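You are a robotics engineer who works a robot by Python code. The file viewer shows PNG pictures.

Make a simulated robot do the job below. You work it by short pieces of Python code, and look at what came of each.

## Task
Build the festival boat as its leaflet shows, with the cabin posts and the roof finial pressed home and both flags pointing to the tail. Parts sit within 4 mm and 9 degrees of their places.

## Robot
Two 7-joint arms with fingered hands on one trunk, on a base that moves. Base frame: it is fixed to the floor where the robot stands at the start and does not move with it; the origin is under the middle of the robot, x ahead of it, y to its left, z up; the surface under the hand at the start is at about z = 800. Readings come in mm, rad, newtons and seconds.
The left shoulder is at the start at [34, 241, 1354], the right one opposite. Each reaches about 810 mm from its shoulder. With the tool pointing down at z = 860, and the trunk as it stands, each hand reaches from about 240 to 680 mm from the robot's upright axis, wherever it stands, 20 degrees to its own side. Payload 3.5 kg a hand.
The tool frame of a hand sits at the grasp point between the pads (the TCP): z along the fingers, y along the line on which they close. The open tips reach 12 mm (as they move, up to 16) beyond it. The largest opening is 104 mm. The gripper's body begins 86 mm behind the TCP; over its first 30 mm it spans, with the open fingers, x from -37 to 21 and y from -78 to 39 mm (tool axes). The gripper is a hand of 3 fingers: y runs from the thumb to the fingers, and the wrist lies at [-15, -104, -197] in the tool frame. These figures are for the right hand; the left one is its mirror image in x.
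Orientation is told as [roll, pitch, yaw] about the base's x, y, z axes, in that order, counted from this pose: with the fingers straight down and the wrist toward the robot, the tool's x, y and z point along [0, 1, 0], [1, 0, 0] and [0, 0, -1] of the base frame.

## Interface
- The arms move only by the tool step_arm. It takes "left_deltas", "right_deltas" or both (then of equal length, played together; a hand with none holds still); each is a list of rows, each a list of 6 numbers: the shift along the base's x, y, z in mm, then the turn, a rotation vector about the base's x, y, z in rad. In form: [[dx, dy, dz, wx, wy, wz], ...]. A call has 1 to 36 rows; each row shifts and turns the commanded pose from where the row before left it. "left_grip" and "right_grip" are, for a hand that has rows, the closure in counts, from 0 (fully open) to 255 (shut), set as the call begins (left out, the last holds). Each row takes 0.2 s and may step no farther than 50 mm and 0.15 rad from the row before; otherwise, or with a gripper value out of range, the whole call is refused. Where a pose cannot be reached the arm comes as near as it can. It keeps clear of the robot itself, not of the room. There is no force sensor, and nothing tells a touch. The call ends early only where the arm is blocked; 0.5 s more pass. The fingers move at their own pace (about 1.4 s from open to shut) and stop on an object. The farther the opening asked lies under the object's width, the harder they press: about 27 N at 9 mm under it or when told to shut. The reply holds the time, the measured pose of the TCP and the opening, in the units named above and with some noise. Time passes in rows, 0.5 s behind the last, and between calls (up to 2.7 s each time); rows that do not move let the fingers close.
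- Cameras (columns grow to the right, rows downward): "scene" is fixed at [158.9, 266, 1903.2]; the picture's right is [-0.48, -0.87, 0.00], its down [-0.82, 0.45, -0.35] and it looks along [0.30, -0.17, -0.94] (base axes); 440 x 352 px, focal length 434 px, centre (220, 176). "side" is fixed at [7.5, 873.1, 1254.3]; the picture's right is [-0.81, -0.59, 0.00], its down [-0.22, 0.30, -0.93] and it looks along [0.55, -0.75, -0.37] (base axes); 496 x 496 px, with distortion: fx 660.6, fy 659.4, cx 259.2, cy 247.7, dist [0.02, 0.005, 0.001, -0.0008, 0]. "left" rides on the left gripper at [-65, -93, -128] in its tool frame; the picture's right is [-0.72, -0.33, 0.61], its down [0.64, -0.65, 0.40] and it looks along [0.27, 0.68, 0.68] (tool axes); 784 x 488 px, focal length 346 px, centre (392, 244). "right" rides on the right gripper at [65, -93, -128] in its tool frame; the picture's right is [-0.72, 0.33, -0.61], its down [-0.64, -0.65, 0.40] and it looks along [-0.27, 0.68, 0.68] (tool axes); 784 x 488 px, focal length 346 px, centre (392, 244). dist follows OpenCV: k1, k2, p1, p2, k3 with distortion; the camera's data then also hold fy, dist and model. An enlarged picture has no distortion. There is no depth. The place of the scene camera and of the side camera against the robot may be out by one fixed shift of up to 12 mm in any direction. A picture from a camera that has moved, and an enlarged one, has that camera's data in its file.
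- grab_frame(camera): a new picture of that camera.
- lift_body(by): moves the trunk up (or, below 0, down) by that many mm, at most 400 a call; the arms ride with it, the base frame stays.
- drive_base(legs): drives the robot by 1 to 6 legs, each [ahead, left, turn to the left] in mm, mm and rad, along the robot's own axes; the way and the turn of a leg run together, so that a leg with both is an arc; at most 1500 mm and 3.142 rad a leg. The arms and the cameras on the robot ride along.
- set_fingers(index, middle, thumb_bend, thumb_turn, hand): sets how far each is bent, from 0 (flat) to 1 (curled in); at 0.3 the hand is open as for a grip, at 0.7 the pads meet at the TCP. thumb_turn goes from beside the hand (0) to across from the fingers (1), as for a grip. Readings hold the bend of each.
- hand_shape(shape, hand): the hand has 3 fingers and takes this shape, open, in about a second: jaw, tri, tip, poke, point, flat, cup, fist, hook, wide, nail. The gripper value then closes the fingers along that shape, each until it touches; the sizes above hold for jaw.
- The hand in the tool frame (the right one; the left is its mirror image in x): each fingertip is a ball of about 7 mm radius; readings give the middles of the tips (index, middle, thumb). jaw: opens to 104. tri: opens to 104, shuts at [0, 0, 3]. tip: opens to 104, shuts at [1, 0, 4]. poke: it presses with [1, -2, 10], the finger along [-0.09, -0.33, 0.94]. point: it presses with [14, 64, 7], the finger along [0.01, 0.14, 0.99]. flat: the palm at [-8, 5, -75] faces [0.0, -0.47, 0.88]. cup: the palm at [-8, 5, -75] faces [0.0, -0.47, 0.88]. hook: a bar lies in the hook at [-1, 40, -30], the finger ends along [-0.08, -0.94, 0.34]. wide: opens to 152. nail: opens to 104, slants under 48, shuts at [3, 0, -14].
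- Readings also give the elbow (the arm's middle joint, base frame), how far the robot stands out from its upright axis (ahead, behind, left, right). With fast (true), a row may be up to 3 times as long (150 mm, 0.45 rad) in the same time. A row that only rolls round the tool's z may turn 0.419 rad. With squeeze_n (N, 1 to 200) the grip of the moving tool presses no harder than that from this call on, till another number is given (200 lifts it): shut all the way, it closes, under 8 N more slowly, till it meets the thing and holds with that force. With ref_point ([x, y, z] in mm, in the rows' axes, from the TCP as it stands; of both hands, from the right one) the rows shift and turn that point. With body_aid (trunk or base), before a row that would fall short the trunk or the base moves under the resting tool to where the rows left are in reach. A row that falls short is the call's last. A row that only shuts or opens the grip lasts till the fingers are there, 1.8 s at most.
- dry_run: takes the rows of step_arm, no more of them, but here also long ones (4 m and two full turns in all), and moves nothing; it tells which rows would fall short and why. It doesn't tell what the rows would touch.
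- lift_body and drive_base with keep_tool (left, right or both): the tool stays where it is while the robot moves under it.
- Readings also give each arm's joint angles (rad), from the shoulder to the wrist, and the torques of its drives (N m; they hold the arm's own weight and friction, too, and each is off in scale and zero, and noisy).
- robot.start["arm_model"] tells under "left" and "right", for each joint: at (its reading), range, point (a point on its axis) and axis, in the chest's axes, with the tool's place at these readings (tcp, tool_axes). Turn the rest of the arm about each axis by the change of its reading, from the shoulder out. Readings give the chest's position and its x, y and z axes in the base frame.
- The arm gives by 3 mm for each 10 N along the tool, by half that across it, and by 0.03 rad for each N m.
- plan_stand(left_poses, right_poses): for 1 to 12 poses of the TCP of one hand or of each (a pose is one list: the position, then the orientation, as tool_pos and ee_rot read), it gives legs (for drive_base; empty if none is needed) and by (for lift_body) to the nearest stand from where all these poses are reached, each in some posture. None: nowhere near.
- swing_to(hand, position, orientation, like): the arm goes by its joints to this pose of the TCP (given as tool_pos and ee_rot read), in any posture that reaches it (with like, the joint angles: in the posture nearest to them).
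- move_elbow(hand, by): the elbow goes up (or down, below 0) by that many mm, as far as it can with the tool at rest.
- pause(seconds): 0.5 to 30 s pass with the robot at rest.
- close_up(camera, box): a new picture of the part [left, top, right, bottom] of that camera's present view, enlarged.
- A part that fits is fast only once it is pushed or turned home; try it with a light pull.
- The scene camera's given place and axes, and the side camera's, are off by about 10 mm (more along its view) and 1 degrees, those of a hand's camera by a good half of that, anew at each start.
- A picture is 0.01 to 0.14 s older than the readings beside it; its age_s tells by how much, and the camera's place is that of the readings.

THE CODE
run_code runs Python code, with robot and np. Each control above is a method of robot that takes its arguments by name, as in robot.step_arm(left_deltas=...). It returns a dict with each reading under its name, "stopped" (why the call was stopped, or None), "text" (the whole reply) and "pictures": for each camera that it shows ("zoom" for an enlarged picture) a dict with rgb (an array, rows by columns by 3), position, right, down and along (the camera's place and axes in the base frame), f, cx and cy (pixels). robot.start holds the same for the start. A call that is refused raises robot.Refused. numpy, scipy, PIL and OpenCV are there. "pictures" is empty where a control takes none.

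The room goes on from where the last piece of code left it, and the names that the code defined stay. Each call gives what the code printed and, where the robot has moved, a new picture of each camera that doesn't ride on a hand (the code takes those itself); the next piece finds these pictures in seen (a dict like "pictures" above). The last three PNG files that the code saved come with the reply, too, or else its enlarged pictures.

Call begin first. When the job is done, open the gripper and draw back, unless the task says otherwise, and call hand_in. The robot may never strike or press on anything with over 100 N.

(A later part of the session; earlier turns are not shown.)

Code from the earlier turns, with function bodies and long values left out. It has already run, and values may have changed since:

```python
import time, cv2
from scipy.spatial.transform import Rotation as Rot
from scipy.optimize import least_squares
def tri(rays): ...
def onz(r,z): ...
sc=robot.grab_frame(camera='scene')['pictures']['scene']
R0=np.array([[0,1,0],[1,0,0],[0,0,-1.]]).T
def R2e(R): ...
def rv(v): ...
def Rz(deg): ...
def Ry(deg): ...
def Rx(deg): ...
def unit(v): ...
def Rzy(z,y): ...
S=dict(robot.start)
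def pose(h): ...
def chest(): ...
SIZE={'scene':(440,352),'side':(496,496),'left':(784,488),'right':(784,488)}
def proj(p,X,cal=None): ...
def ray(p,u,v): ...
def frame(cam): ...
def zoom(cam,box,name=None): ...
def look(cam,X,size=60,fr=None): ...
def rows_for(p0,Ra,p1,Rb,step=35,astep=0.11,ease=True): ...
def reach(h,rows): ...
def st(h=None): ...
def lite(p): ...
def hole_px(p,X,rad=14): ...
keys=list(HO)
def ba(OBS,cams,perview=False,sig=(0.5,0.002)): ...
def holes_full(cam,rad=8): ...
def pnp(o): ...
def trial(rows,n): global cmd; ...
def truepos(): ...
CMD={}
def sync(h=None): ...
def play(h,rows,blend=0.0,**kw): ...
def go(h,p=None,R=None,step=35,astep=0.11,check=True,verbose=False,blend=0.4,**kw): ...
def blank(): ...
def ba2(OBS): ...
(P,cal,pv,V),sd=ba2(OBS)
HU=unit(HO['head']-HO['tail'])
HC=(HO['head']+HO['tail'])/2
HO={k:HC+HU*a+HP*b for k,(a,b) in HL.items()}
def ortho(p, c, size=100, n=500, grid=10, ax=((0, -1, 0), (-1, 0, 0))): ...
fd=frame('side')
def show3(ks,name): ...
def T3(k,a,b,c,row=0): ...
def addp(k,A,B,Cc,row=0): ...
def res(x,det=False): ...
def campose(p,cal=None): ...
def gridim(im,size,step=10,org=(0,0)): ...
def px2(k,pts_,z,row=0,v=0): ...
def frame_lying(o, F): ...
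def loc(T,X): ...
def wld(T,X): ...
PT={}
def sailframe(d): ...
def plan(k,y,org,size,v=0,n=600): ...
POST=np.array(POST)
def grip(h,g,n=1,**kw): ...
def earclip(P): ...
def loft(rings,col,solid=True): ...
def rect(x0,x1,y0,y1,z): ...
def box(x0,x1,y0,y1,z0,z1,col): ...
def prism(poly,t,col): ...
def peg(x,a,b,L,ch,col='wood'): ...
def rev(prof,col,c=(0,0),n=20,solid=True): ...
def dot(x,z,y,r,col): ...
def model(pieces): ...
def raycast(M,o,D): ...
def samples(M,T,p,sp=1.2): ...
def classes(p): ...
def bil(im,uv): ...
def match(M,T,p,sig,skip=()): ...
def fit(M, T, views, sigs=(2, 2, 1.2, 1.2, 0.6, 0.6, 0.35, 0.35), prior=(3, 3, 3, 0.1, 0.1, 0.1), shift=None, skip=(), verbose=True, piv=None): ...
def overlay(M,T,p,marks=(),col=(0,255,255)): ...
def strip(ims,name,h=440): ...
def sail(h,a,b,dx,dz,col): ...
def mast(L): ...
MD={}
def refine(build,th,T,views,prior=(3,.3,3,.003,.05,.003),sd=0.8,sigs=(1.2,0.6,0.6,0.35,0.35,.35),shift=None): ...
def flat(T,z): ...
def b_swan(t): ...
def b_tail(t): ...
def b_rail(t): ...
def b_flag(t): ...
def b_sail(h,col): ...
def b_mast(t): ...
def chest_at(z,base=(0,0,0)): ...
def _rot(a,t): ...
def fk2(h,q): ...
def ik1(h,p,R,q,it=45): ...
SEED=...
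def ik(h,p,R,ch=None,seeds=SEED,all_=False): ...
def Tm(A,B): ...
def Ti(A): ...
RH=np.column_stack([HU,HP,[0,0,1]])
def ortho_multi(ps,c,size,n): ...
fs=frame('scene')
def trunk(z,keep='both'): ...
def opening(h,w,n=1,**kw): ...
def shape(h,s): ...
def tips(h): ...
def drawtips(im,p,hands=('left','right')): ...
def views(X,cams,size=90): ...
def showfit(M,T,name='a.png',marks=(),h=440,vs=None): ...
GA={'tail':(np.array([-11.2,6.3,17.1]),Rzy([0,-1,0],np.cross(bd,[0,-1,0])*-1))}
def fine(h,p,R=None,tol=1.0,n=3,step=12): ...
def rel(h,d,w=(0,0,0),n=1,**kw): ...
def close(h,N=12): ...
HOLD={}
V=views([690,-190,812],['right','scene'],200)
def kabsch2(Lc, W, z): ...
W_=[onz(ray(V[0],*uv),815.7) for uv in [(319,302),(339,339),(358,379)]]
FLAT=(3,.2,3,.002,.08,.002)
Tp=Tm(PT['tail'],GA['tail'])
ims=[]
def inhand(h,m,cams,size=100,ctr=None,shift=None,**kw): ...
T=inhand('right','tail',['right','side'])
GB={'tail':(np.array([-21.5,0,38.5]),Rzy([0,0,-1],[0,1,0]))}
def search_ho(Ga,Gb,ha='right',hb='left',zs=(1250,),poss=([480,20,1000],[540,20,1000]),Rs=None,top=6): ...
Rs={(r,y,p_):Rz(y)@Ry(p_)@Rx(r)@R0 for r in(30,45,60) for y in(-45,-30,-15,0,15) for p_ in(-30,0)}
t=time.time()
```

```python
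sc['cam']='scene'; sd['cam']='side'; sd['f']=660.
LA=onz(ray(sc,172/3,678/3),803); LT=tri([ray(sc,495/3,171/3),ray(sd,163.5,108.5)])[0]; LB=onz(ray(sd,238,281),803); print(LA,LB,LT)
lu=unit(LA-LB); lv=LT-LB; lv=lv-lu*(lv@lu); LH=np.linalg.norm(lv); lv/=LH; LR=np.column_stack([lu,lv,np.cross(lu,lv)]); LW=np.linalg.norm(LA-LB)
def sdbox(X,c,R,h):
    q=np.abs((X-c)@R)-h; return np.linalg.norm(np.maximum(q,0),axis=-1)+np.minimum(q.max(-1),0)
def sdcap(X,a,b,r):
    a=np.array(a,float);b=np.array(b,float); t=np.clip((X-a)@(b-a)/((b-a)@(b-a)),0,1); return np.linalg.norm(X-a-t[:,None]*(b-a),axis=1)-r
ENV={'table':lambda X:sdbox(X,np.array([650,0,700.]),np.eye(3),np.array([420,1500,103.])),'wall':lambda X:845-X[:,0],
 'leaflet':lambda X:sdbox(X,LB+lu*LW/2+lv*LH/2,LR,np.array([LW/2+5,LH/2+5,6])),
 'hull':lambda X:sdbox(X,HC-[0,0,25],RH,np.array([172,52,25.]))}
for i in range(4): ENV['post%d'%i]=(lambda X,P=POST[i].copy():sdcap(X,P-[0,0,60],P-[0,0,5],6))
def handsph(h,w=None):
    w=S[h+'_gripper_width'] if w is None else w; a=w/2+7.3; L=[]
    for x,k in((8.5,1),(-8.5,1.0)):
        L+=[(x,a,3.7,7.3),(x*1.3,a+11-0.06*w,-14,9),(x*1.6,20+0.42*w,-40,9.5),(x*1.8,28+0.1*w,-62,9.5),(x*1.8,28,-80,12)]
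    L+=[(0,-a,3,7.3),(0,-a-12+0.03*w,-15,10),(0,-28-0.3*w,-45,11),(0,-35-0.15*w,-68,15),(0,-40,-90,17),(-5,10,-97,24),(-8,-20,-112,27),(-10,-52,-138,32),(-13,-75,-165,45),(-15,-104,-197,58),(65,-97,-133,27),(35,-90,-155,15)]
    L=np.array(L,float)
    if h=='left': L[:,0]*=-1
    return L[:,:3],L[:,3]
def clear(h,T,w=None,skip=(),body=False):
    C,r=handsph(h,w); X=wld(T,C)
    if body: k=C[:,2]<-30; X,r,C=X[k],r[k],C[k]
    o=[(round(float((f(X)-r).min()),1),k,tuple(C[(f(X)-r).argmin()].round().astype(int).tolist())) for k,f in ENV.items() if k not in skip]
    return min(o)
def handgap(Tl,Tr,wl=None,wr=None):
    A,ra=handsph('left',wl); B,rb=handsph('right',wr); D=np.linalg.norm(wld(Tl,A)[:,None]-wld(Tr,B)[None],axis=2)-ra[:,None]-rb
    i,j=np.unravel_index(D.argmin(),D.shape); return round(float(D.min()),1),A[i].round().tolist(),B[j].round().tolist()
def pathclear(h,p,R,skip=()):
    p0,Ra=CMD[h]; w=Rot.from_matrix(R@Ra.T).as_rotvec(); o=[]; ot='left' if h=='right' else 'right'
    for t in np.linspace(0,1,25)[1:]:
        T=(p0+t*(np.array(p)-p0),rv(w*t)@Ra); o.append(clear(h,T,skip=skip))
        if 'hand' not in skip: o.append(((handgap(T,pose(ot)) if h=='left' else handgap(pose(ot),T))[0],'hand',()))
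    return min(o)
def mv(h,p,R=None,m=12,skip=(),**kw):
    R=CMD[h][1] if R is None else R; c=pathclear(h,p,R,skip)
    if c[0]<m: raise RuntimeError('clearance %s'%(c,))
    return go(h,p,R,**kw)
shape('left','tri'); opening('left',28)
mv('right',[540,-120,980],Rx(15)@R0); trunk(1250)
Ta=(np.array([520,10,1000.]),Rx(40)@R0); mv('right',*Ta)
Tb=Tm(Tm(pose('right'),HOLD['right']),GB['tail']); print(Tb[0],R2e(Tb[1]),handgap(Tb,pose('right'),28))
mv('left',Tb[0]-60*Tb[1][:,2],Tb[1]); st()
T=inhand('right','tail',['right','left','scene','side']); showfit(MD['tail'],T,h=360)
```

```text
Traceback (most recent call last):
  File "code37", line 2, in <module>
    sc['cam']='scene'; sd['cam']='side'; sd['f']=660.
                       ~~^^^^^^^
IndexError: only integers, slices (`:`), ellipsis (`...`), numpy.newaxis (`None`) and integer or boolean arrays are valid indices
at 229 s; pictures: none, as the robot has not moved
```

```python
LA=onz(ray(fs,172/3,678/3),803); LT=tri([ray(fs,495/3,171/3),ray(fd,163.5,108.5)])[0]; LB=onz(ray(fd,238,281),803); print(LA,LB,LT)
lu=unit(LA-LB); lv=LT-LB; lv=lv-lu*(lv@lu); LH=np.linalg.norm(lv); lv/=LH; LR=np.column_stack([lu,lv,np.cross(lu,lv)]); LW=np.linalg.norm(LA-LB)
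def sdbox(X,c,R,h):
    q=np.abs((X-c)@R)-h; return np.linalg.norm(np.maximum(q,0),axis=-1)+np.minimum(q.max(-1),0)
def sdcap(X,a,b,r):
    a=np.array(a,float);b=np.array(b,float); t=np.clip((X-a)@(b-a)/((b-a)@(b-a)),0,1); return np.linalg.norm(X-a-t[:,None]*(b-a),axis=1)-r
ENV={'table':lambda X:sdbox(X,np.array([650,0,700.]),np.eye(3),np.array([420,1500,103.])),'wall':lambda X:845-X[:,0],
 'leaflet':lambda X:sdbox(X,LB+lu*LW/2+lv*LH/2,LR,np.array([LW/2+5,LH/2+5,6])),
 'hull':lambda X:sdbox(X,HC-[0,0,25],RH,np.array([172,52,25.]))}
for i in range(4): ENV['post%d'%i]=(lambda X,P=POST[i].copy():sdcap(X,P-[0,0,60],P-[0,0,5],6))
def handsph(h,w=None):
    w=S[h+'_gripper_width'] if w is None else w; a=w/2+7.3; L=[]
    for x,k in((8.5,1),(-8.5,1.0)):
        L+=[(x,a,3.7,7.3),(x*1.3,a+11-0.06*w,-14,9),(x*1.6,20+0.42*w,-40,9.5),(x*1.8,28+0.1*w,-62,9.5),(x*1.8,28,-80,12)]
    L+=[(0,-a,3,7.3),(0,-a-12+0.03*w,-15,10),(0,-28-0.3*w,-45,11),(0,-35-0.15*w,-68,15),(0,-40,-90,17),(-5,10,-97,24),(-8,-20,-112,27),(-10,-52,-138,32),(-13,-75,-165,45),(-15,-104,-197,58),(65,-97,-133,27),(35,-90,-155,15)]
    L=np.array(L,float)
    if h=='left': L[:,0]*=-1
    return L[:,:3],L[:,3]
def clear(h,T,w=None,skip=(),body=False):
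    C,r=handsph(h,w); X=wld(T,C)
    if body: k=C[:,2]<-30; X,r,C=X[k],r[k],C[k]
    o=[(round(float((f(X)-r).min()),1),k,tuple(C[(f(X)-r).argmin()].round().astype(int).tolist())) for k,f in ENV.items() if k not in skip]
    return min(o)
def handgap(Tl,Tr,wl=None,wr=None):
    A,ra=handsph('left',wl); B,rb=handsph('right',wr); D=np.linalg.norm(wld(Tl,A)[:,None]-wld(Tr,B)[None],axis=2)-ra[:,None]-rb
    i,j=np.unravel_index(D.argmin(),D.shape); return round(float(D.min()),1),A[i].round().tolist(),B[j].round().tolist()
def pathclear(h,p,R,skip=()):
    p0,Ra=CMD[h]; w=Rot.from_matrix(R@Ra.T).as_rotvec(); o=[]; ot='left' if h=='right' else 'right'
    for t in np.linspace(0,1,25)[1:]:
        T=(p0+t*(np.array(p)-p0),rv(w*t)@Ra); o.append(clear(h,T,skip=skip))
        if 'hand' not in skip: o.append(((handgap(T,pose(ot)) if h=='left' else handgap(pose(ot),T))[0],'hand',()))
    return min(o)
def mv(h,p,R=None,m=12,skip=(),**kw):
    R=CMD[h][1] if R is None else R; c=pathclear(h,p,R,skip)
    if c[0]<m: raise RuntimeError('clearance %s'%(c,))
    return go(h,p,R,**kw)
shape('left','tri'); opening('left',28)
mv('right',[540,-120,980],Rx(15)@R0); trunk(1250)
Ta=(np.array([520,10,1000.]),Rx(40)@R0); mv('right',*Ta)
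Tb=Tm(Tm(pose('right'),HOLD['right']),GB['tail']); print(Tb[0],R2e(Tb[1]),handgap(Tb,pose('right'),28))
mv('left',Tb[0]-60*Tb[1][:,2],Tb[1]); st()
T=inhand('right','tail',['right','left','scene','side']); showfit(MD['tail'],T,h=360)
```

```text
[595.32 516.85 803.  ] [596.85 100.17 803.  ] [ 747.39   98.68 1063.25]
right err [ 0.3  1.6 -2.6] [ 0.28 -0.23  0.23] deg
[ 517.7    32.65 1006.67] [ 0.57 -0.89 -1.61] (7.6, [-8.0, 21.0, 4.0], [0.0, -28.0, -15.0])
left [485.3, 70.6, 1037.3] [0.575, -0.887, -1.616] w 28.7 q [0.328, 0.414, -0.237, 1.862, 1.761, -0.86, -1.435] elb [146.3, 354.5, 981.3]
right [520.3, 12.0, 997.2] [0.703, -0.006, 0.004] w 21.0 q [0.901, 0.463, -0.97, 1.857, 0.611, -1.038, 1.353] elb [266.8, -356.1, 1062.6]
chest [34.0, -0.0, 1249.6] [0.9955, 0.0, -0.0949] base [0.1, -1.6, 0.001]
fit: d [-0.23  2.32  0.26] [-1.69  0.74  0.4 ] shift [ 0.    0.   -0.05  0.05 -0.95  0.11  0.35 -0.48] [(174, 0.13), (240, 0.13), (263, 0.26), (25, 0.49)] sd [0.16 0.33 0.24 0.23 0.15 0.35]
at 242 s; pictures: scene, side, a.png
```

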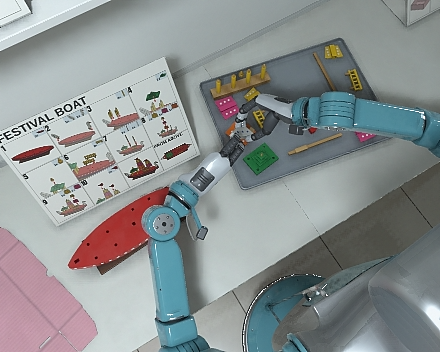

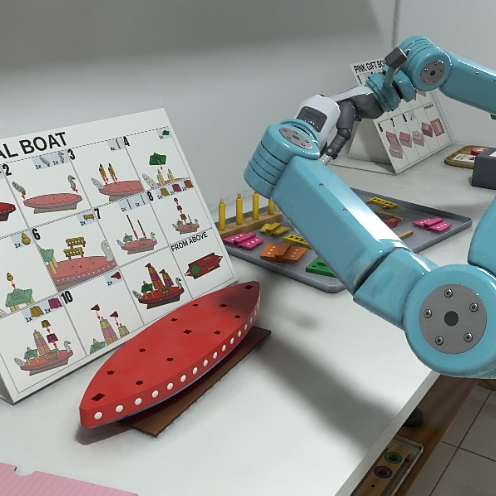

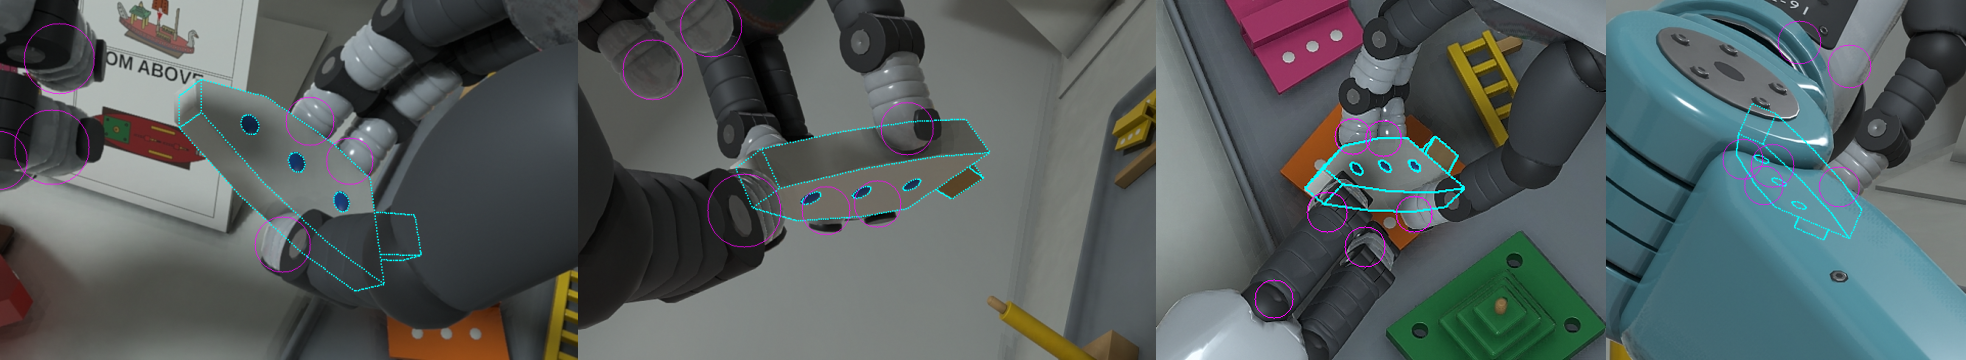

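```python
Vh=fit.views[:2]
def b_tail(t): return model([prism([(t[0],0),(t[1],t[2]),(t[3],t[4]),(t[5],t[6]),(t[7],t[22]),(t[8],t[9]),(t[10],t[11]),(t[12],0)],12,'white'),peg(0,t[13],t[14],t[15],1.3)]+[dot(x,z,y,2.75,'blue') for x,z in t[16:22].reshape(3,2) for y in(6.3,-6.3)])
th=[14.3,3.83,18.03,-10.41,36.89,-28.3,55.5,-36.5,-34.6,34.34,-24.33,13.13,-14.9,11.9,7.9,20,-25.64,40.32,-17.,26.09,-7.37,11.87,55.5]
th,T=refine(b_tail,th,T,Vh,prior=(1,1,1,.03,.03,.03),sd=0.4,shift=[0,.5]); MD['tail']=b_tail(th); HOLD['right']=Tm(Ti(pose('right')),T)
Tb=Tm(T,GB['tail']); print(handgap(Tb,pose('right'),28))
fine('left',Tb[0]-28*Tb[1][:,2],Tb[1]); fine('left',Tb[0],Tb[1],step=8)
T=inhand('right','tail',['right','left','scene'],80); showfit(MD['tail'],T,h=400); print(Tm(Ti(T),pose('left')))
```

```text
[ 14.16   3.43  17.77 -10.62  36.76 -28.53  55.98 -36.31 -34.46  34.34 -24.41  13.03 -15.02  11.85   7.75  20.18 -25.7   40.33 -17.1   26.1   -7.5
  11.86  55.89] med 0.1126591339488685 [519.41  -1.95 980.27]
(8.5, [-8.0, 21.0, 4.0], [0.0, -29.0, -15.0])
fit: d [-0.35 -0.59 -0.39] [-0.32 -0.35  0.42] shift [ 0.    0.   -0.7   0.5  -0.35 -0.72] [(99, 0.17), (263, 0.13), (123, 0.2)] sd [0.2  0.41 0.38 0.29 0.18 0.43]
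(array([-21.75,   0.15,  39.1 ]), array([[-1.  ,  0.01, -0.  ],
       [ 0.01,  1.  ,  0.  ],
       [ 0.  ,  0.  , -1.  ]]))
at 246 s; pictures: scene, side, a.png
```

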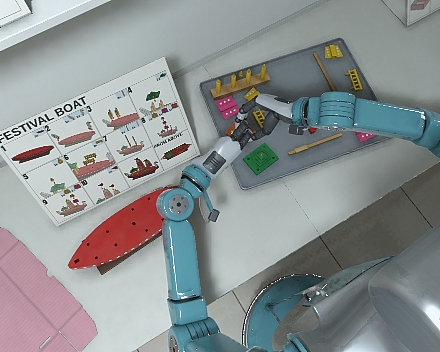

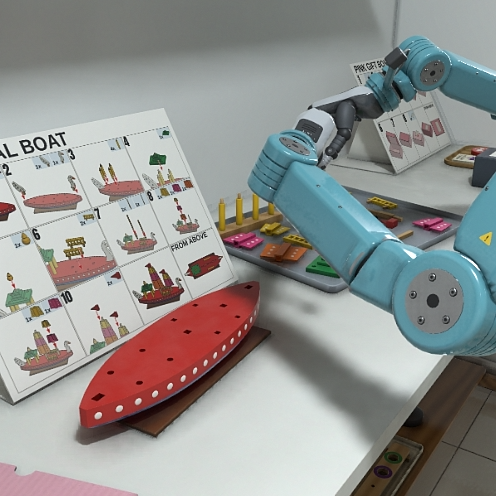

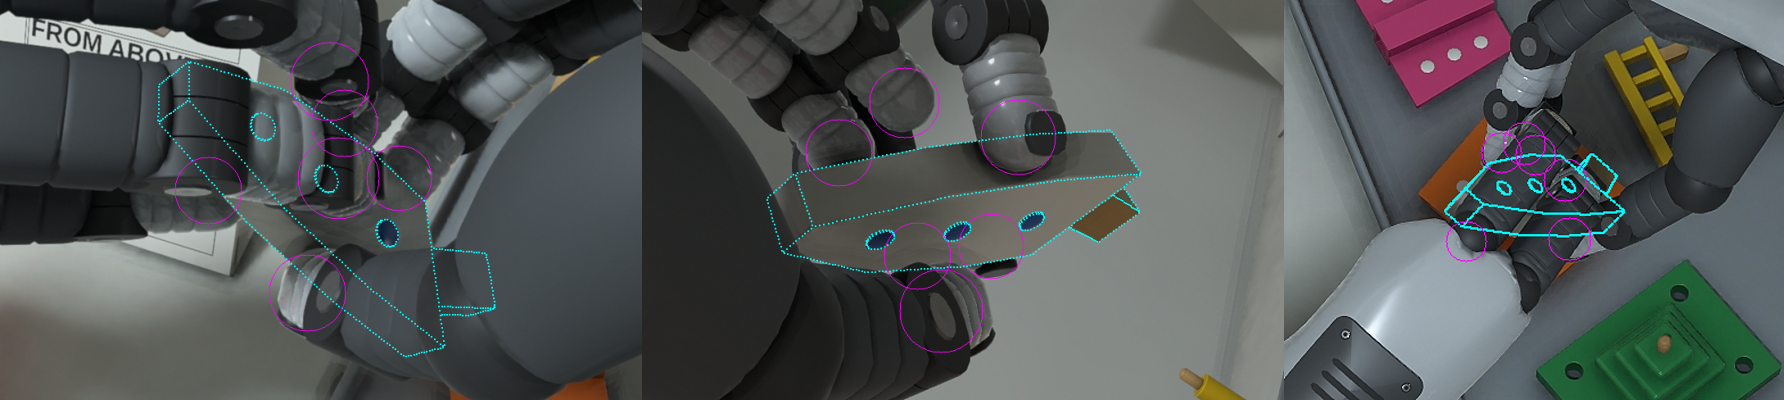

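```python
close('left',15)
HOLD['left']=Tm(Ti(pose('left')),T)
opening('right',42,2); rel('right',-25*pose('right')[1][:,2],n=3); print(S['left_gripper_width'],S['left_fingertips'])
rel('right',-35*pose('right')[1][:,2]+np.array([0,-20,-20]),n=3)
T=inhand('left','tail',['left','right','scene'],90); showfit(MD['tail'],T,h=400); print(Ti(HOLD['left']))
```

```text
left closed 7.2 [[-8.7, 9.3, 3.5], [8.8, 10.5, 3.6], [0.0, -11.9, 2.7]]
7.1 [[-8.1, 10.5, 3.9], [8.8, 10.5, 3.6], [0.0, -11.9, 2.7]]
fit: d [-0.92 -0.98  0.76] [-0.22  1.19 -0.32] shift [-0.    0.    0.25  1.42  0.12 -0.49] [(196, 0.14), (226, 0.17), (156, 0.23)] sd [0.16 0.24 0.41 0.28 0.14 0.42]
(array([-21.07,   1.3 ,  38.09]), array([[-1.  ,  0.  ,  0.02],
       [ 0.  ,  1.  ,  0.01],
       [-0.02,  0.01, -1.  ]]))
at 252 s; pictures: scene, side, a.png
```

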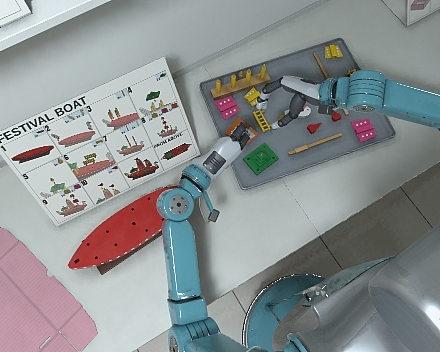

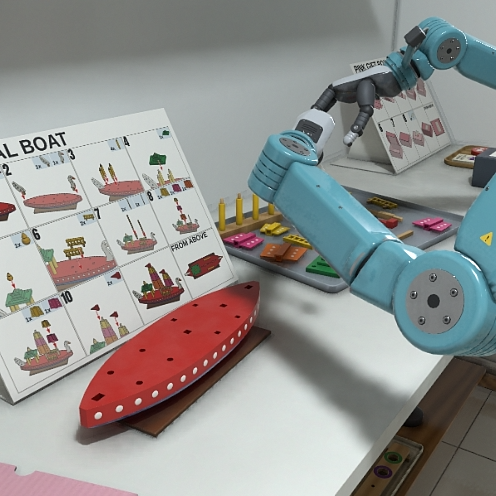

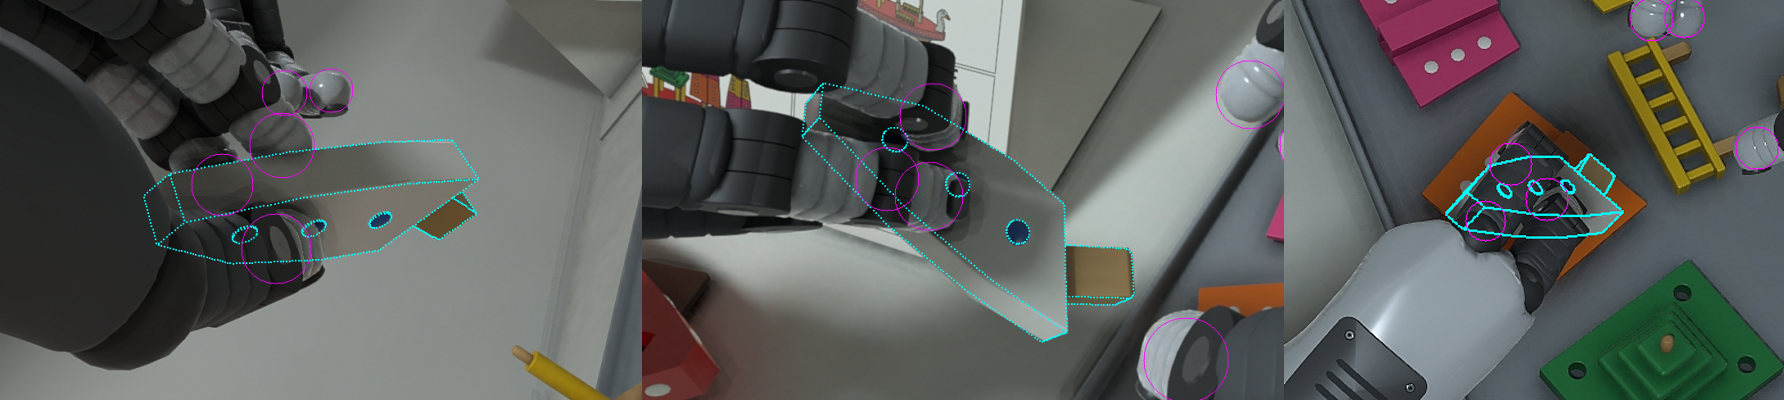

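```python
FREE=list(keys)
def reg(cam,near,n=5,rad=5,ks=None):
    fr=frame(cam); ks=sorted(ks or FREE,key=lambda k:np.linalg.norm(HO[k]-near)); o=[]
    if cam in REG0: fr['D']=REG0[cam]
    uv=proj(fr,np.array([HO[k] for k in ks])); W,H=SIZE[cam]
    for k,(u,v) in zip(ks,uv):
        if not(5<u<W-5 and 5<v<H-5): continue
        p=look(cam,HO[k],40,fr)
        if p is None: continue
        if cam in REG0: p['D']=REG0[cam]
        c=hole_px(p,HO[k],rad); p.pop('D',None)
        if c is not None: o.append((lite(p),k,c))
        if len(o)>=n: break
    if not o: print('reg',cam,'no holes'); return REG0.get(cam,(np.eye(3),np.zeros(3)))
    pt=pose(cam)[0]; D0=REG0.get(cam,(np.eye(3),np.zeros(3)))
    def mk(x): Rm=rv(x[3:]); return Rm@D0[0],Rm@(D0[1]-pt)+pt+x[:3]
    def res(x): return np.r_[np.ravel([(proj({**p,'D':mk(x)},HO[k])-c)*np.linalg.norm(HO[k]-p['position'])/p['f']/0.05 for p,k,c in o]),x[:3]/REGSD[0],x[3:]/REGSD[1]]
    s=least_squares(res,np.zeros(6),loss='soft_l1',x_scale=[1,1,1,.002,.002,.002],f_scale=2)
    print('reg',cam,[k for _,k,_ in o],s.x[:3],s.x[3:]*1000,'rms',round(np.sqrt(np.mean(s.fun[:-6]**2))*0.05,2))
    return mk(s.x)
REG0={}; REGSD=[1.0,0.002]
def measure(h,m,cams,ctr,size=80,near=None,**kw):
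    T0=Tm(pose(h),HOLD[h]); c=wld(T0,ctr); V=[]; Dh=(np.eye(3),np.zeros(3))
    for cam in cams:
        v=views(c,[cam],size)[0]
        if v is None: continue
        if cam in('left','right'):
            v['D']=reg(cam,c if near is None else near)
            if cam==h: Dh=v['D']
        V.append(v)
    Tt=Tm((Dh[1],Dh[0]),pose(h)); T0=Tm(Tt,HOLD[h])
    T=fit(MD[m],T0,V,shift=[0 if v['cam']==h else 0.15 for v in V],**kw); HOLD[h]=Tm(Ti(Tt),T)
    return T,Tt
def err(T,Td,pt=(0,0,0)):
    e=(wld(T,pt)-wld(Td,pt))@RH; a=np.degrees(Rot.from_matrix(T[1]@Td[1].T).as_rotvec()@RH); print('   part err (bow,port,up)',e,'deg',a); return e,a
def correct(h,T,Tt,Td,rot=True,pt=(0,0,0),n=1):
    dR=Td[1]@T[1].T if rot else np.eye(3); p=wld(Td,pt)+dR@(Tt[0]-wld(T,pt))
    rel(h,p-Tt[0],Rot.from_matrix(dR).as_rotvec(),n=max(n,int(np.ceil(np.linalg.norm(p-Tt[0])/8)),int(np.ceil(Rot.from_matrix(dR).magnitude()/0.05))))
def up(T,dz): return T[0]+[0,0,dz],T[1]
def toolfor(h,Td): return Tm(Td,Ti(HOLD[h]))
mv('right',[480,-150,1000],Rx(10)@R0)
Td=(HO['tail'].copy(),RH)
mv('left',*toolfor('left',up(Td,110))); mv('left',*toolfor('left',up(Td,35)),step=20); st('left')
T,Tt=measure('left','tail',['left','side','scene'],[-5,0,5],100); err(T,Td,[0,0,-20]); showfit(MD['tail'],T,marks=[HO['tail']],h=440)
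```

```text
right err [ 0.  -1.1  2.8] [-0.2  -0.11 -0.  ] deg
left [471.1, 514.2, 923.0] [-0.015, -0.011, 0.117] w 6.5 q [0.136, 0.918, 0.192, 1.648, 0.888, -1.154, 0.07] elb [89.3, 484.1, 1071.8]
chest [34.0, -0.5, 1248.3] [0.9954, 0.0, -0.0955] base [0.1, -1.6, 0.001]
reg left ['p2', 'p1', 'p4', 'p3', 'r1'] [ 0.65  1.01 -0.09] [-0.15  0.36 -0.33] rms 0.01
fit: d [-1.06 -0.29 -0.46] [-0.58 -0.07 -0.47] shift [-0.   -0.   -0.03  0.    0.05  0.02] [(206, 0.13), (278, 0.14), (188, 0.14)] sd [0.09 0.11 0.18 0.22 0.14 0.33]
   part err (bow,port,up) [ 0.28 -0.54 34.49] deg [-0.43  0.19 -0.51]
at 260 s; pictures: scene, side, a.png
```

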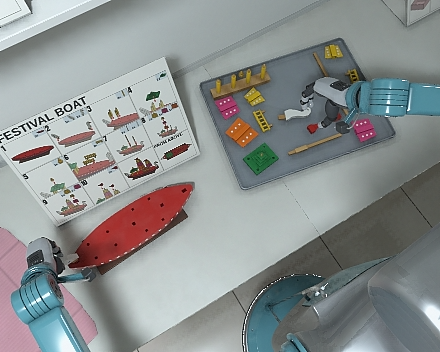

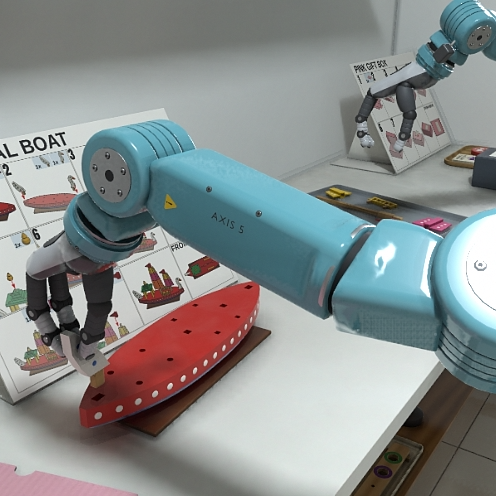

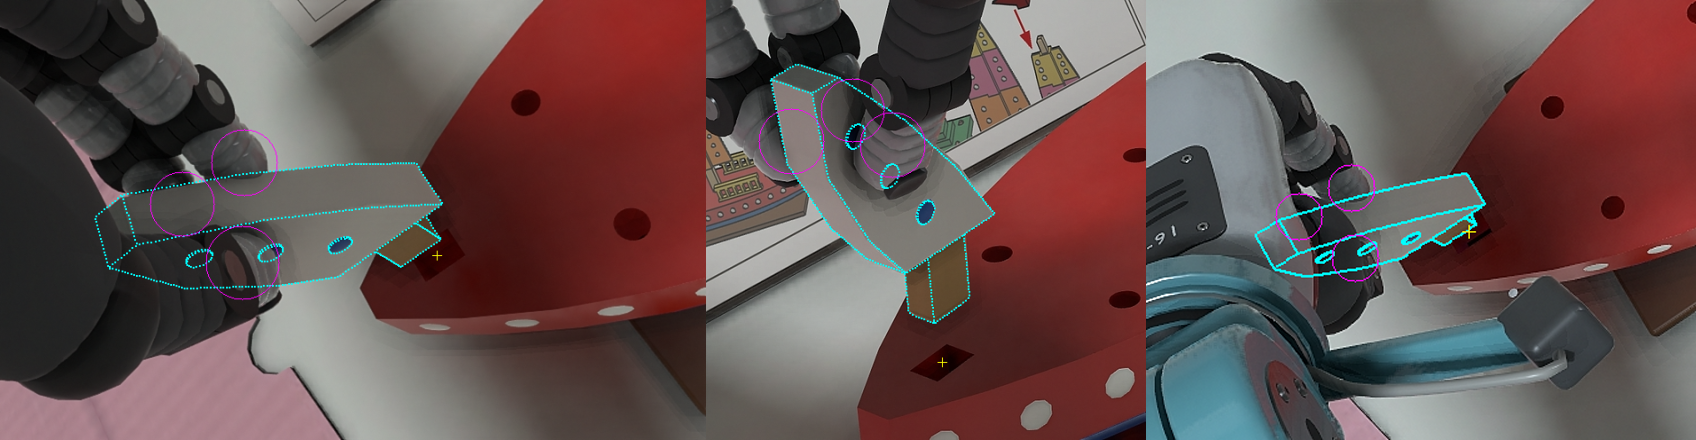

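```python
TIP=[0,0,-20]; FS=(1.2,.6,.6,.35,.35)
correct('left',T,Tt,up(Td,22.5),pt=TIP)
for i in range(3):
    T,Tt=measure('left','tail',['left','side'],[-5,0,5],90,sigs=FS); e,a=err(T,Td,TIP)
    if np.hypot(*e[:2])<0.5: break
    correct('left',T,Tt,up(Td,22),pt=TIP,rot=np.abs(a).max()>1)
correct('left',T,Tt,up(Td,14),pt=TIP,rot=False,n=5)
T,Tt=measure('left','tail',['left','side'],[-5,0,5],90); e,a=err(T,Td,TIP); showfit(MD['tail'],T,marks=[HO['tail']],h=440); print(Ti(HOLD['left'])[0])
```

```text
reg left ['p2', 'p1', 'p4', 'p3', 'r1'] [ 0.72 -0.18  0.6 ] [-0.39 -0.45 -1.62] rms 0.01
fit: d [2.04 0.79 0.41] [ 0.31  0.06 -0.07] shift [ 0.   -0.   -0.01  0.  ] [(206, 0.12), (280, 0.12)] sd [0.1  0.12 0.19 0.28 0.15 0.41]
   part err (bow,port,up) [ 0.07 -0.29 22.4 ] deg [ 0.33 -0.12 -0.21]
reg left ['p1', 'p2', 'p3', 'p4', 'r1'] [-0.88  0.83 -0.35] [0.34 1.5  0.97] rms 0.01
fit: d [0.09 0.12 0.45] [ 0.25  0.12 -0.23] shift [ 0.   -0.   -0.01 -0.  ] [(191, 0.12), (247, 0.12)] sd [0.11 0.12 0.2  0.32 0.17 0.44]
   part err (bow,port,up) [ 0.15  0.29 13.54] deg [ 0.47  0.06 -0.29]
[-22.18   0.59  37.68]
at 262 s; pictures: scene, side, a.png
```

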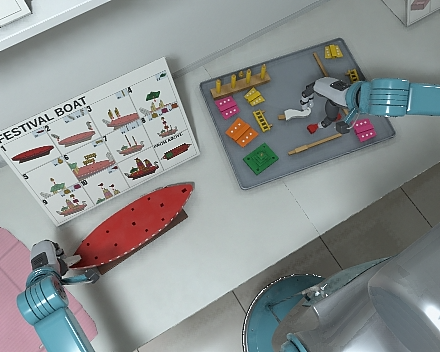

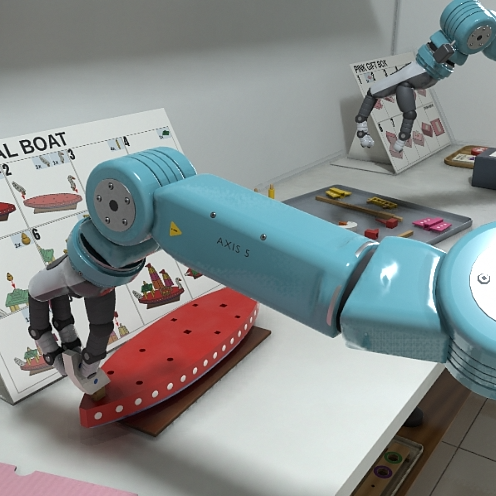

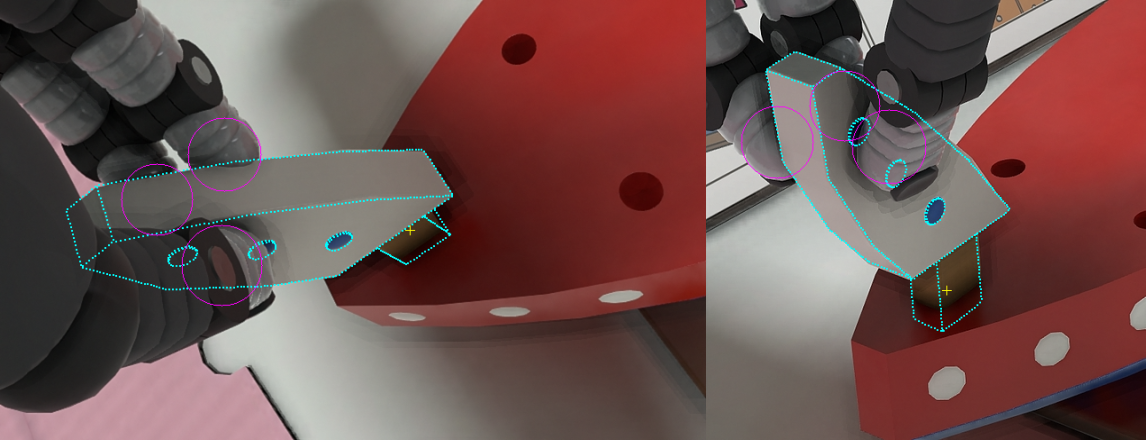

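```python
rel('left',[0,0,-7],n=4); rel('left',[0,0,-7.5],n=5)
T,Tt=measure('left','tail',['left','side'],[-5,0,15],90,skip=('wood',)); e,a=err(T,Td); print(pose('left')[0]-CMD['left'][0])
if e[2]<0.8:
    opening('left',28,2); rel('left',[0,0,30],n=4); rel('left',[-20,0,50],n=3)
    V=views(wld(Td,[-8,0,20]),['left','side'],90); V[0]['D']=reg('left',HO['tail'])
    T=fit(MD['tail'],Td,V,skip=('wood',)); err(T,Td)
showfit(MD['tail'],T)
```

```text
reg left ['p1', 'p2', 'p3', 'p4', 'r1'] [ 1.12 -0.27 -0.92] [-0.   -0.01 -0.9 ] rms 0.01
fit: d [-1.32 -2.52  0.58] [-0.31 -1.15  0.49] shift [ 0.    0.   -0.02 -0.02] [(173, 0.14), (216, 0.15)] sd [0.12 0.13 0.2  0.36 0.19 0.49]
   part err (bow,port,up) [-0.09  0.14  0.44] deg [ 0.35 -1.12  0.09]
[0.47 1.2  0.01]
reg left ['p1', 'p2', 'p3', 'p4', 'm1'] [-0.15 -1.39 -0.95] [ 0.47  0.11 -1.39] rms 0.0
fit: d [-0.59 -0.03  0.26] [ 0.16 -1.15  0.26] shift  [(253, 0.13), (225, 0.16)] sd [0.09 0.08 0.12 0.31 0.18 0.42]
   part err (bow,port,up) [-0.13  0.1   0.57] deg [ 0.16 -1.15  0.26]
at 268 s; pictures: scene, side, a.png
```

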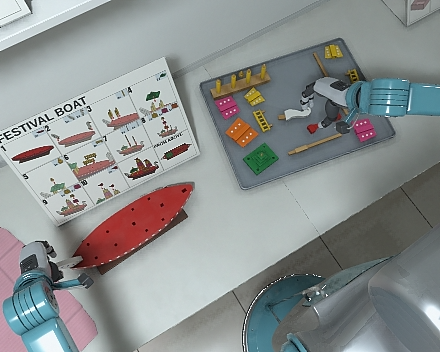

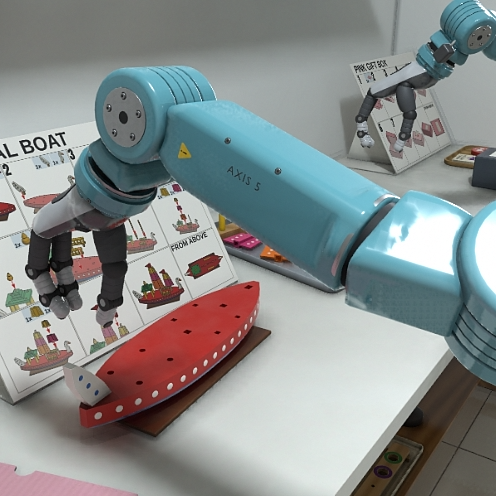

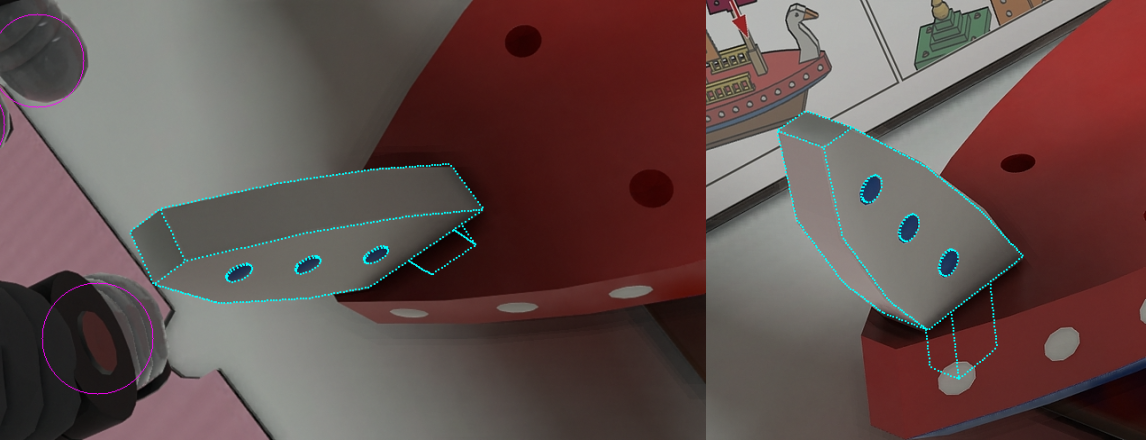

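```python
FREE.remove('tail')
ENV['tail']=lambda X:sdbox(X,HO['tail']-HU*11+[0,0,28],RH,np.array([26,6,28.]))
GA['swan']=(np.array([6.3,6.3,18.]),Rzy([0,-1,0],[1,0,0])); GB['swan']=(np.array([7.5,0,66.5]),Rzy([0,0,-1],[0,1,0]))
PT['swan']=flat(PT['swan'],809.7); Tp=Tm(PT['swan'],GA['swan']); Tins=Tm((HO['head'],RH),GB['swan'])
def f_(o): return None if o is None else (o[0],o[1].round(2).tolist(),o[2].round().tolist())
for z in [1300,1250,1200,1150]:
    ch=chest_at(z); print(z,'pick',f_(ik('left',*Tp,ch)),'ins',f_(ik('right',*Tins,ch)))
Rs={(r,y,p_):Rz(y)@Ry(p_)@Rx(r)@R0 for r in(-30,-45) for y in(-15,0,15) for p_ in(0,)}
o=search_ho(GA['swan'],GB['swan'],'left','right',zs=(1200,),poss=([540,-20,1000],),Rs=Rs)
```

```text
1300 pick None ins None
1250 pick None ins (0.03, [1.21, -0.38, -1.41, 0.91, 0.43, -1.3, 1.22], [298.0, -103.0, 1132.0])
1200 pick None ins (0.07, [1.36, -0.33, -1.44, 1.08, 0.55, -1.43, 1.28], [329.0, -115.0, 1109.0])
1150 pick (0.0, [1.34, -0.4, -1.36, 0.67, 0.59, -1.02, 0.83], [331.0, 97.0, 1047.0]) ins (0.1, [1.63, -0.3, -1.55, 1.2, 0.81, -1.47, 1.41], [360.0, -123.0, 1113.0])
0.81 1200 [540, -20, 1000] (-45, -15, 0) 0.81 0.86 [ 304.  355. 1046.] [ 252. -379. 1001.] [ 1.07  0.47 -0.92  1.71  1.09 -0.95  0.96] [ 0.79  0.52 -0.49  1.65  1.82 -0.96 -0.92]
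0.79 1200 [540, -20, 1000] (-30, -15, 0) 0.79 0.96 [ 328.  343. 1082.] [ 257. -438. 1068.] [ 1.24  0.43 -1.06  1.73  0.96 -1.13  1.05] [ 1.05  0.8  -1.18  1.56 -0.09  0.66  1.24]
0.68 1200 [540, -20, 1000] (-30, 0, 0) 0.68 0.9 [ 330.  338. 1081.] [ 304. -394. 1087.] [ 1.24  0.41 -1.12  1.84  0.71 -1.26  1.44] [ 1.24  0.62 -1.32  1.14 -0.1   1.11  1.3 ]
0.64 1200 [540, -20, 1000] (-45, 0, 0) 0.64 1.05 [274. 309. 987.] [ 315. -406. 1140.] [ 0.83  0.29 -0.67  1.87  0.62 -1.22  1.17] [ 1.47  0.67 -1.52  1.28 -0.22  0.95  1.49]
0.53 1200 [540, -20, 1000] (-45, 15, 0) 0.54 0.53 [265. 287. 972.] [ 352. -325. 1136.] [ 0.78  0.22 -0.71  1.97  0.28 -1.37  1.45] [ 1.48  0.38 -1.44  0.72 -0.3   1.47  1.45]
0.16 1200 [540, -20, 1000] (-30, 15, 0) 0.54 0.16 [ 337.  318. 1081.] [ 357. -258. 1109.] [ 1.26  0.35 -1.18  1.88  0.54 -1.47  1.75] [ 1.37  0.15 -1.15  0.2  -0.37  1.82  1.34]
at 268 s; pictures: none, as the robot has not moved
```

```python
def track(h,q,T0,T1,ch,n=10):
    c,C=ch; w=Rot.from_matrix(T1[1]@T0[1].T).as_rotvec(); mm=9
    for t in np.linspace(0,1,n+1)[1:]:
        q,e,m,ps=ik1(h,C.T@(T0[0]+t*(T1[0]-T0[0])-c),C.T@rv(w*t)@T0[1],q,it=14); mm=min(mm,m if e<4 else -1)
    return round(float(mm),2),q,C@ps[3]+c
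ch=chest_at(1250); qa=ik('right',*Tp,ch)[1]; qb=ik('left',*Tins,ch)[1]
def ho_score(Tq,Ga,Gb,qa,Ta0,qb,Tb0,ch,ha='right',hb='left'):
    Ta=Tm(Tq,Ga); Tb=Tm(Tq,Gb); a=track(ha,qa,Ta0,Ta,ch,7)
    if a[0]<0.1: return None
    b=track(hb,qb,Tb0,Tb,ch,7)
    if b[0]<0.1: return None
    return min(a[0],b[0]),a,b,Ta,Tb
out=[]; t=time.time(); rs=Rot.random(700,random_state=1).as_matrix()
for Rq in rs:
    Tq=(np.array([540,0,1080.]),Rq); wa=wld(Tm(Tq,GA['swan']),[-15,-104,-197]); wb=wld(Tm(Tq,GB['swan']),[15,-104,-197])
    if wb[1]-wa[1]<120 or max(wa[0],wb[0])>600: continue
    r=ho_score(Tq,GA['swan'],GB['swan'],qa,Tp,qb,Tins,ch)
    if r: out.append((r,Tq))
out.sort(key=lambda o:-o[0][0]); print(len(out),time.time()-t)
for r,Tq in out[:6]: print(r[0],'zA',r[3][1][:,2],'zB',r[4][1][:,2],r[1],r[2])
```

```text
29 10.09595513343811
0.51 zA [0.77 0.46 0.45] zB [ 0.56 -0.14 -0.82] (0.6, array([ 1.25,  0.7 , -1.7 ,  1.83, -1.79, -0.44,  0.76]), array([ 280.15, -412.86, 1143.66])) (0.51, array([ 1.74,  0.35, -1.35,  1.51,  1.79, -1.45, -1.64]), array([ 345.77,  317.21, 1275.17]))
0.48 zA [0.27 0.31 0.91] zB [ 0.09 -0.95  0.3 ] (0.48, array([ 0.63,  0.08, -1.13,  1.16,  1.15,  1.  ,  2.02]), array([ 218.59, -239.79,  993.79])) (0.52, array([ 0.95,  0.53, -0.76,  1.23,  2.08, -1.31,  2.09]), array([ 272.02,  374.62, 1086.16]))
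0.44 zA [0.7  0.2  0.68] zB [ 0.71 -0.18 -0.68] (0.44, array([ 1.06,  0.54, -1.67,  1.7 , -1.69, -0.79,  0.33]), array([ 277.61, -370.88, 1090.75])) (0.49, array([ 1.81,  0.38, -1.48,  1.73,  1.64, -1.4 , -1.75]), array([ 341.05,  325.82, 1293.57]))
0.43 zA [0.4  0.83 0.38] zB [ 0.6  -0.55  0.57] (0.46, array([ 0.25,  0.05, -0.35,  1.91,  0.67, -0.69,  2.03]), array([ 127.48, -247.03,  954.27])) (0.43, array([ 1.25,  0.69, -1.92,  1.54, -2.32, -0.87,  1.16]), array([ 278.53,  411.65, 1138.36]))
0.39 zA [0.21 0.74 0.63] zB [ 0.77 -0.53  0.36] (0.56, array([ 0.35,  0.16, -0.39,  1.65,  1.62, -0.61,  1.5 ]), array([ 154.91, -277.03,  964.81])) (0.39, array([ 1.15,  0.88, -1.63,  2.02, -1.32, -0.22,  0.03]), array([ 239.57,  454.48, 1140.72]))
0.38 zA [ 0.36  0.93 -0.05] zB [ 0.5  -0.15  0.86] (0.49, array([ 0.4 ,  0.18, -0.46,  2.02,  0.37, -0.98,  1.99]), array([ 169.68, -283.13,  971.38])) (0.38, array([ 0.94,  0.16, -1.77,  0.73, -2.27, -1.59,  1.22]), array([ 276.07,  260.96, 1043.13]))
at 268 s; pictures: none, as the robot has not moved
```

```python
def Rm_(T): return T
def pick(h,k,m,G,w,N=12,z0=None,size=100,shp='tri',heights=(40,14,0),mfree=10,skip=(),ctr=None,prior=FLAT,doclose=True,lift=True):
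    if S[h+'_shape']!=shp: shape(h,shp)
    opening(h,w,1); Tp=Tm(PT[k],G); c=MD[m]['A'].mean(0) if ctr is None else ctr; ims=[]
    mv(h,Tp[0]+[0,0,heights[0]+30],Tp[1],m=mfree,skip=skip); off=np.zeros(3)
    for dz in heights:
        fine(h,Tp[0]+off+[0,0,dz],Tp[1],tol=1.2); v=look(h,wld(PT[k],c),size)
        T=fit(MD[m],PT[k],[v],prior=prior,verbose=False); n=len(match(MD[m],T,v,0.35)[0]); nv=len(samples(MD[m],T,v)[0])
        d=wld(T,G[0])-Tp[0]; da=np.degrees(Rot.from_matrix(T[1]@PT[k][1].T).magnitude())
        print(' at',dz,'part seen off by',d,round(da,1),'deg; edges',n,'/',nv,'tool',pose(h)[0]-Tp[0]); ims.append(drawtips(overlay(MD[m],T,v),v))
        if np.linalg.norm(d)>3.5 or da>4 or n<0.2*nv:
            strip(ims[-1:],'a.png',440); raise RuntimeError('part not where expected')
        if dz>0: off=0.6*np.r_[d[:2],0]
    pick.ims=ims
    HOLD[h]=Tm(Ti(pose(h)),T)
    if doclose:
        close(h,N)
        if lift:
            rel(h,[0,0,12],n=3); rel(h,[0,0,40],n=3); print('w',S[h+'_gripper_width'])
mv('left',[430,330,1050],Rz(-10)@R0)
pick('right','swan','swan',GA['swan'],44)
T=inhand('right','swan',['right','side'],110); print(Ti(HOLD['right'])); strip([pick.ims[-1]]+[drawtips(overlay(MD['swan'],T,v),v) for v in fit.views],'a.png',360)
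```

```text
at 40 part seen off by [-0.85  0.72  0.1 ] 0.1 deg; edges 269 / 448 tool [-0.31 -0.56 39.7 ]
 at 14 part seen off by [-0.07 -1.17  0.1 ] 0.2 deg; edges 255 / 444 tool [-1.01  0.94 13.5 ]
 at 0 part seen off by [-1.58 -0.16 -0.06] 0.0 deg; edges 219 / 443 tool [-0.61 -0.16  0.4 ]
right closed 18.1 [[9.4, 16.8, 4.7], [-9.2, 13.8, 3.2], [0.4, -16.9, 3.4]]
w 17.3
fit: d [ 1.12  0.62 -0.98] [ 0.98 -1.42 -3.04] shift [ 0.   -0.    0.53  0.17] [(219, 0.09), (211, 0.2)] sd [0.32 0.53 0.22 0.35 0.25 0.53]
(array([ 5.47,  5.97, 18.51]), array([[-0.02,  1.  ,  0.04],
       [-0.01,  0.04, -1.  ],
       [-1.  , -0.02,  0.01]]))
at 282 s; pictures: scene, side, a.png
```

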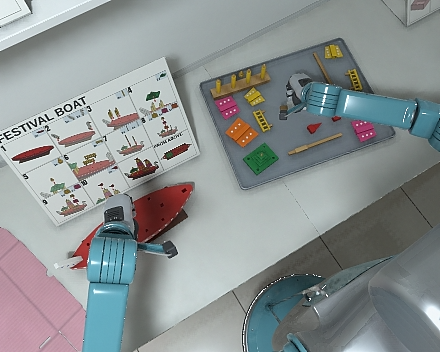

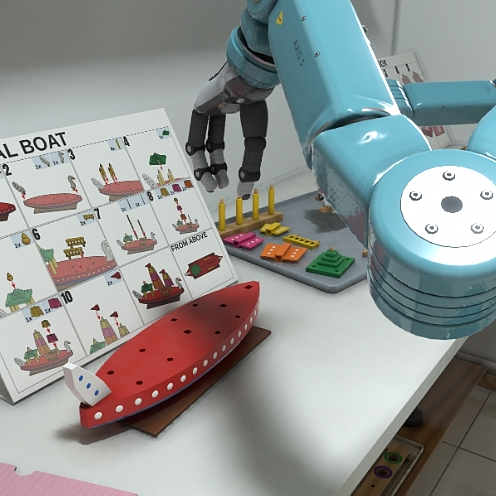

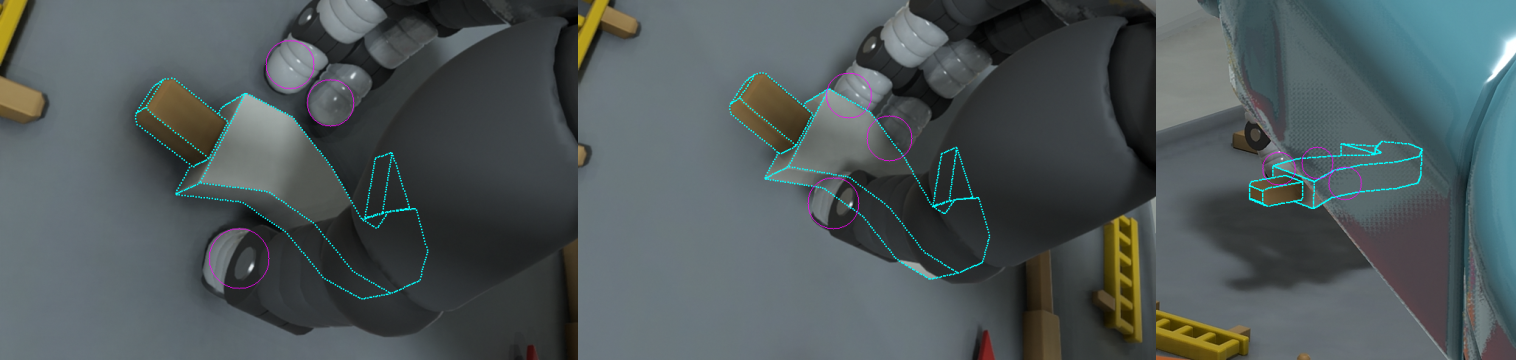

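```python
mv('right',[520,-150,1000],Rz(-10)@R0)
def opt_ho(Tq,Ga,Gb,n=60,ha='right',hb='left',zmin=1000,seed=0):
    rng=np.random.default_rng(seed); ch=chest(); qa=np.array(S[ha+'_joint angles']); qb=np.array(S[hb+'_joint angles'])
    def sc(Tq):
        r=ho_score(Tq,Ga,Gb,qa,pose(ha),qb,pose(hb),ch,ha,hb)
        if r is None: return -1,None
        c=min(clear(ha,r[3])[0],clear(hb,r[4])[0]); return r[0]-max(0,60-c)*0.01-0.08*(Rot.from_matrix(r[3][1]@R0.T).magnitude()+Rot.from_matrix(r[4][1]@R0.T).magnitude()),r
    best=sc(Tq)
    for i in range(n):
        T2=(Tq[0]+rng.normal(0,15,3),rv(rng.normal(0,0.12,3))@Tq[1]); T2[0][2]=max(T2[0][2],zmin); s=sc(T2)
        if s[0]>best[0]: best,Tq=s,T2
    r=best[1]; print(best[0],r[0],Tq[0],'zA',r[3][1][:,2],'zB',r[4][1][:,2],r[1],r[2]); return Tq
Tq=opt_ho(out[0][1],Ti(HOLD['right']),GB['swan'],150)
Ta=Tm(Tq,Ti(HOLD['right'])); Tb=Tm(Tq,GB['swan']); Tb0=(Tb[0]-60*Tb[1][:,2],Tb[1])
print(reach('right',rows_for(*CMD['right'],*Ta)),pathclear('right',*Ta)); print(reach('left',rows_for(*CMD['left'],*Tb0)),pathclear('left',*Tb0),handgap(Tb,Ta,28))
```

```text
-0.04649680916746424 0.34 [ 542.86   57.17 1014.78] zA [0.27 0.96 0.05] zB [-0.03  0.05 -1.  ] (0.35, array([ 1.08,  0.03, -0.68,  0.54, -0.96,  1.64, -0.16]), array([ 318.27, -232.11, 1100.85])) (0.34, array([ 1.54,  0.21, -1.13,  0.9 ,  1.8 , -1.64, -1.16]), array([ 353.32,  278.39, 1223.97]))
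(True, 'every row is in reach') (106.0, 'table', (65, -97, -133))
(True, 'every row is in reach') (95.4, 'hand', ()) (20.9, [-8.0, 21.0, 4.0], [-11.0, 26.0, -14.0])
at 284 s; pictures: scene, side
```

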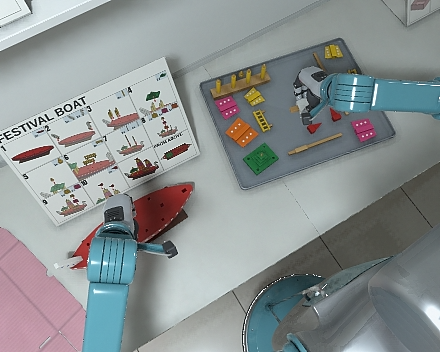

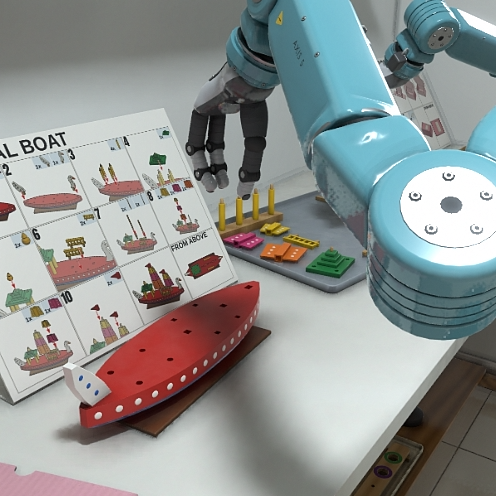

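```python
mv('right',*Ta); mv('left',*Tb0); st()
T=inhand('right','swan',['right','left','side'],110); showfit(MD['swan'],T,h=400); print(Ti(HOLD['right']))
```

```text
left [537.9, 53.7, 1140.9] [-0.042, 0.035, -1.894] w 26.7 q [1.585, 0.119, -0.869, 0.822, 1.627, -1.822, -1.117] elb [357.9, 253.9, 1241.2]
right [537.4, 51.2, 1033.6] [-1.619, -0.02, 2.866] w 16.7 q [1.068, 0.014, -0.578, 0.546, -1.054, 1.67, -0.134] elb [318.7, -229.3, 1096.2]
chest [34.6, -1.4, 1248.9] [0.9954, 0.0, -0.0956] base [0.1, -1.6, 0.001]
fit: d [-1.16 -0.5  -0.45] [-1.03  0.46  1.63] shift [0.   0.   0.86 0.02 0.06 0.83] [(158, 0.12), (328, 0.14), (365, 0.12)] sd [0.29 0.42 0.17 0.12 0.12 0.29]
(array([ 6.93,  6.6 , 19.11]), array([[-0.01,  1.  ,  0.02],
       [ 0.  ,  0.02, -1.  ],
       [-1.  , -0.01, -0.01]]))
at 294 s; pictures: scene, side, a.png
```

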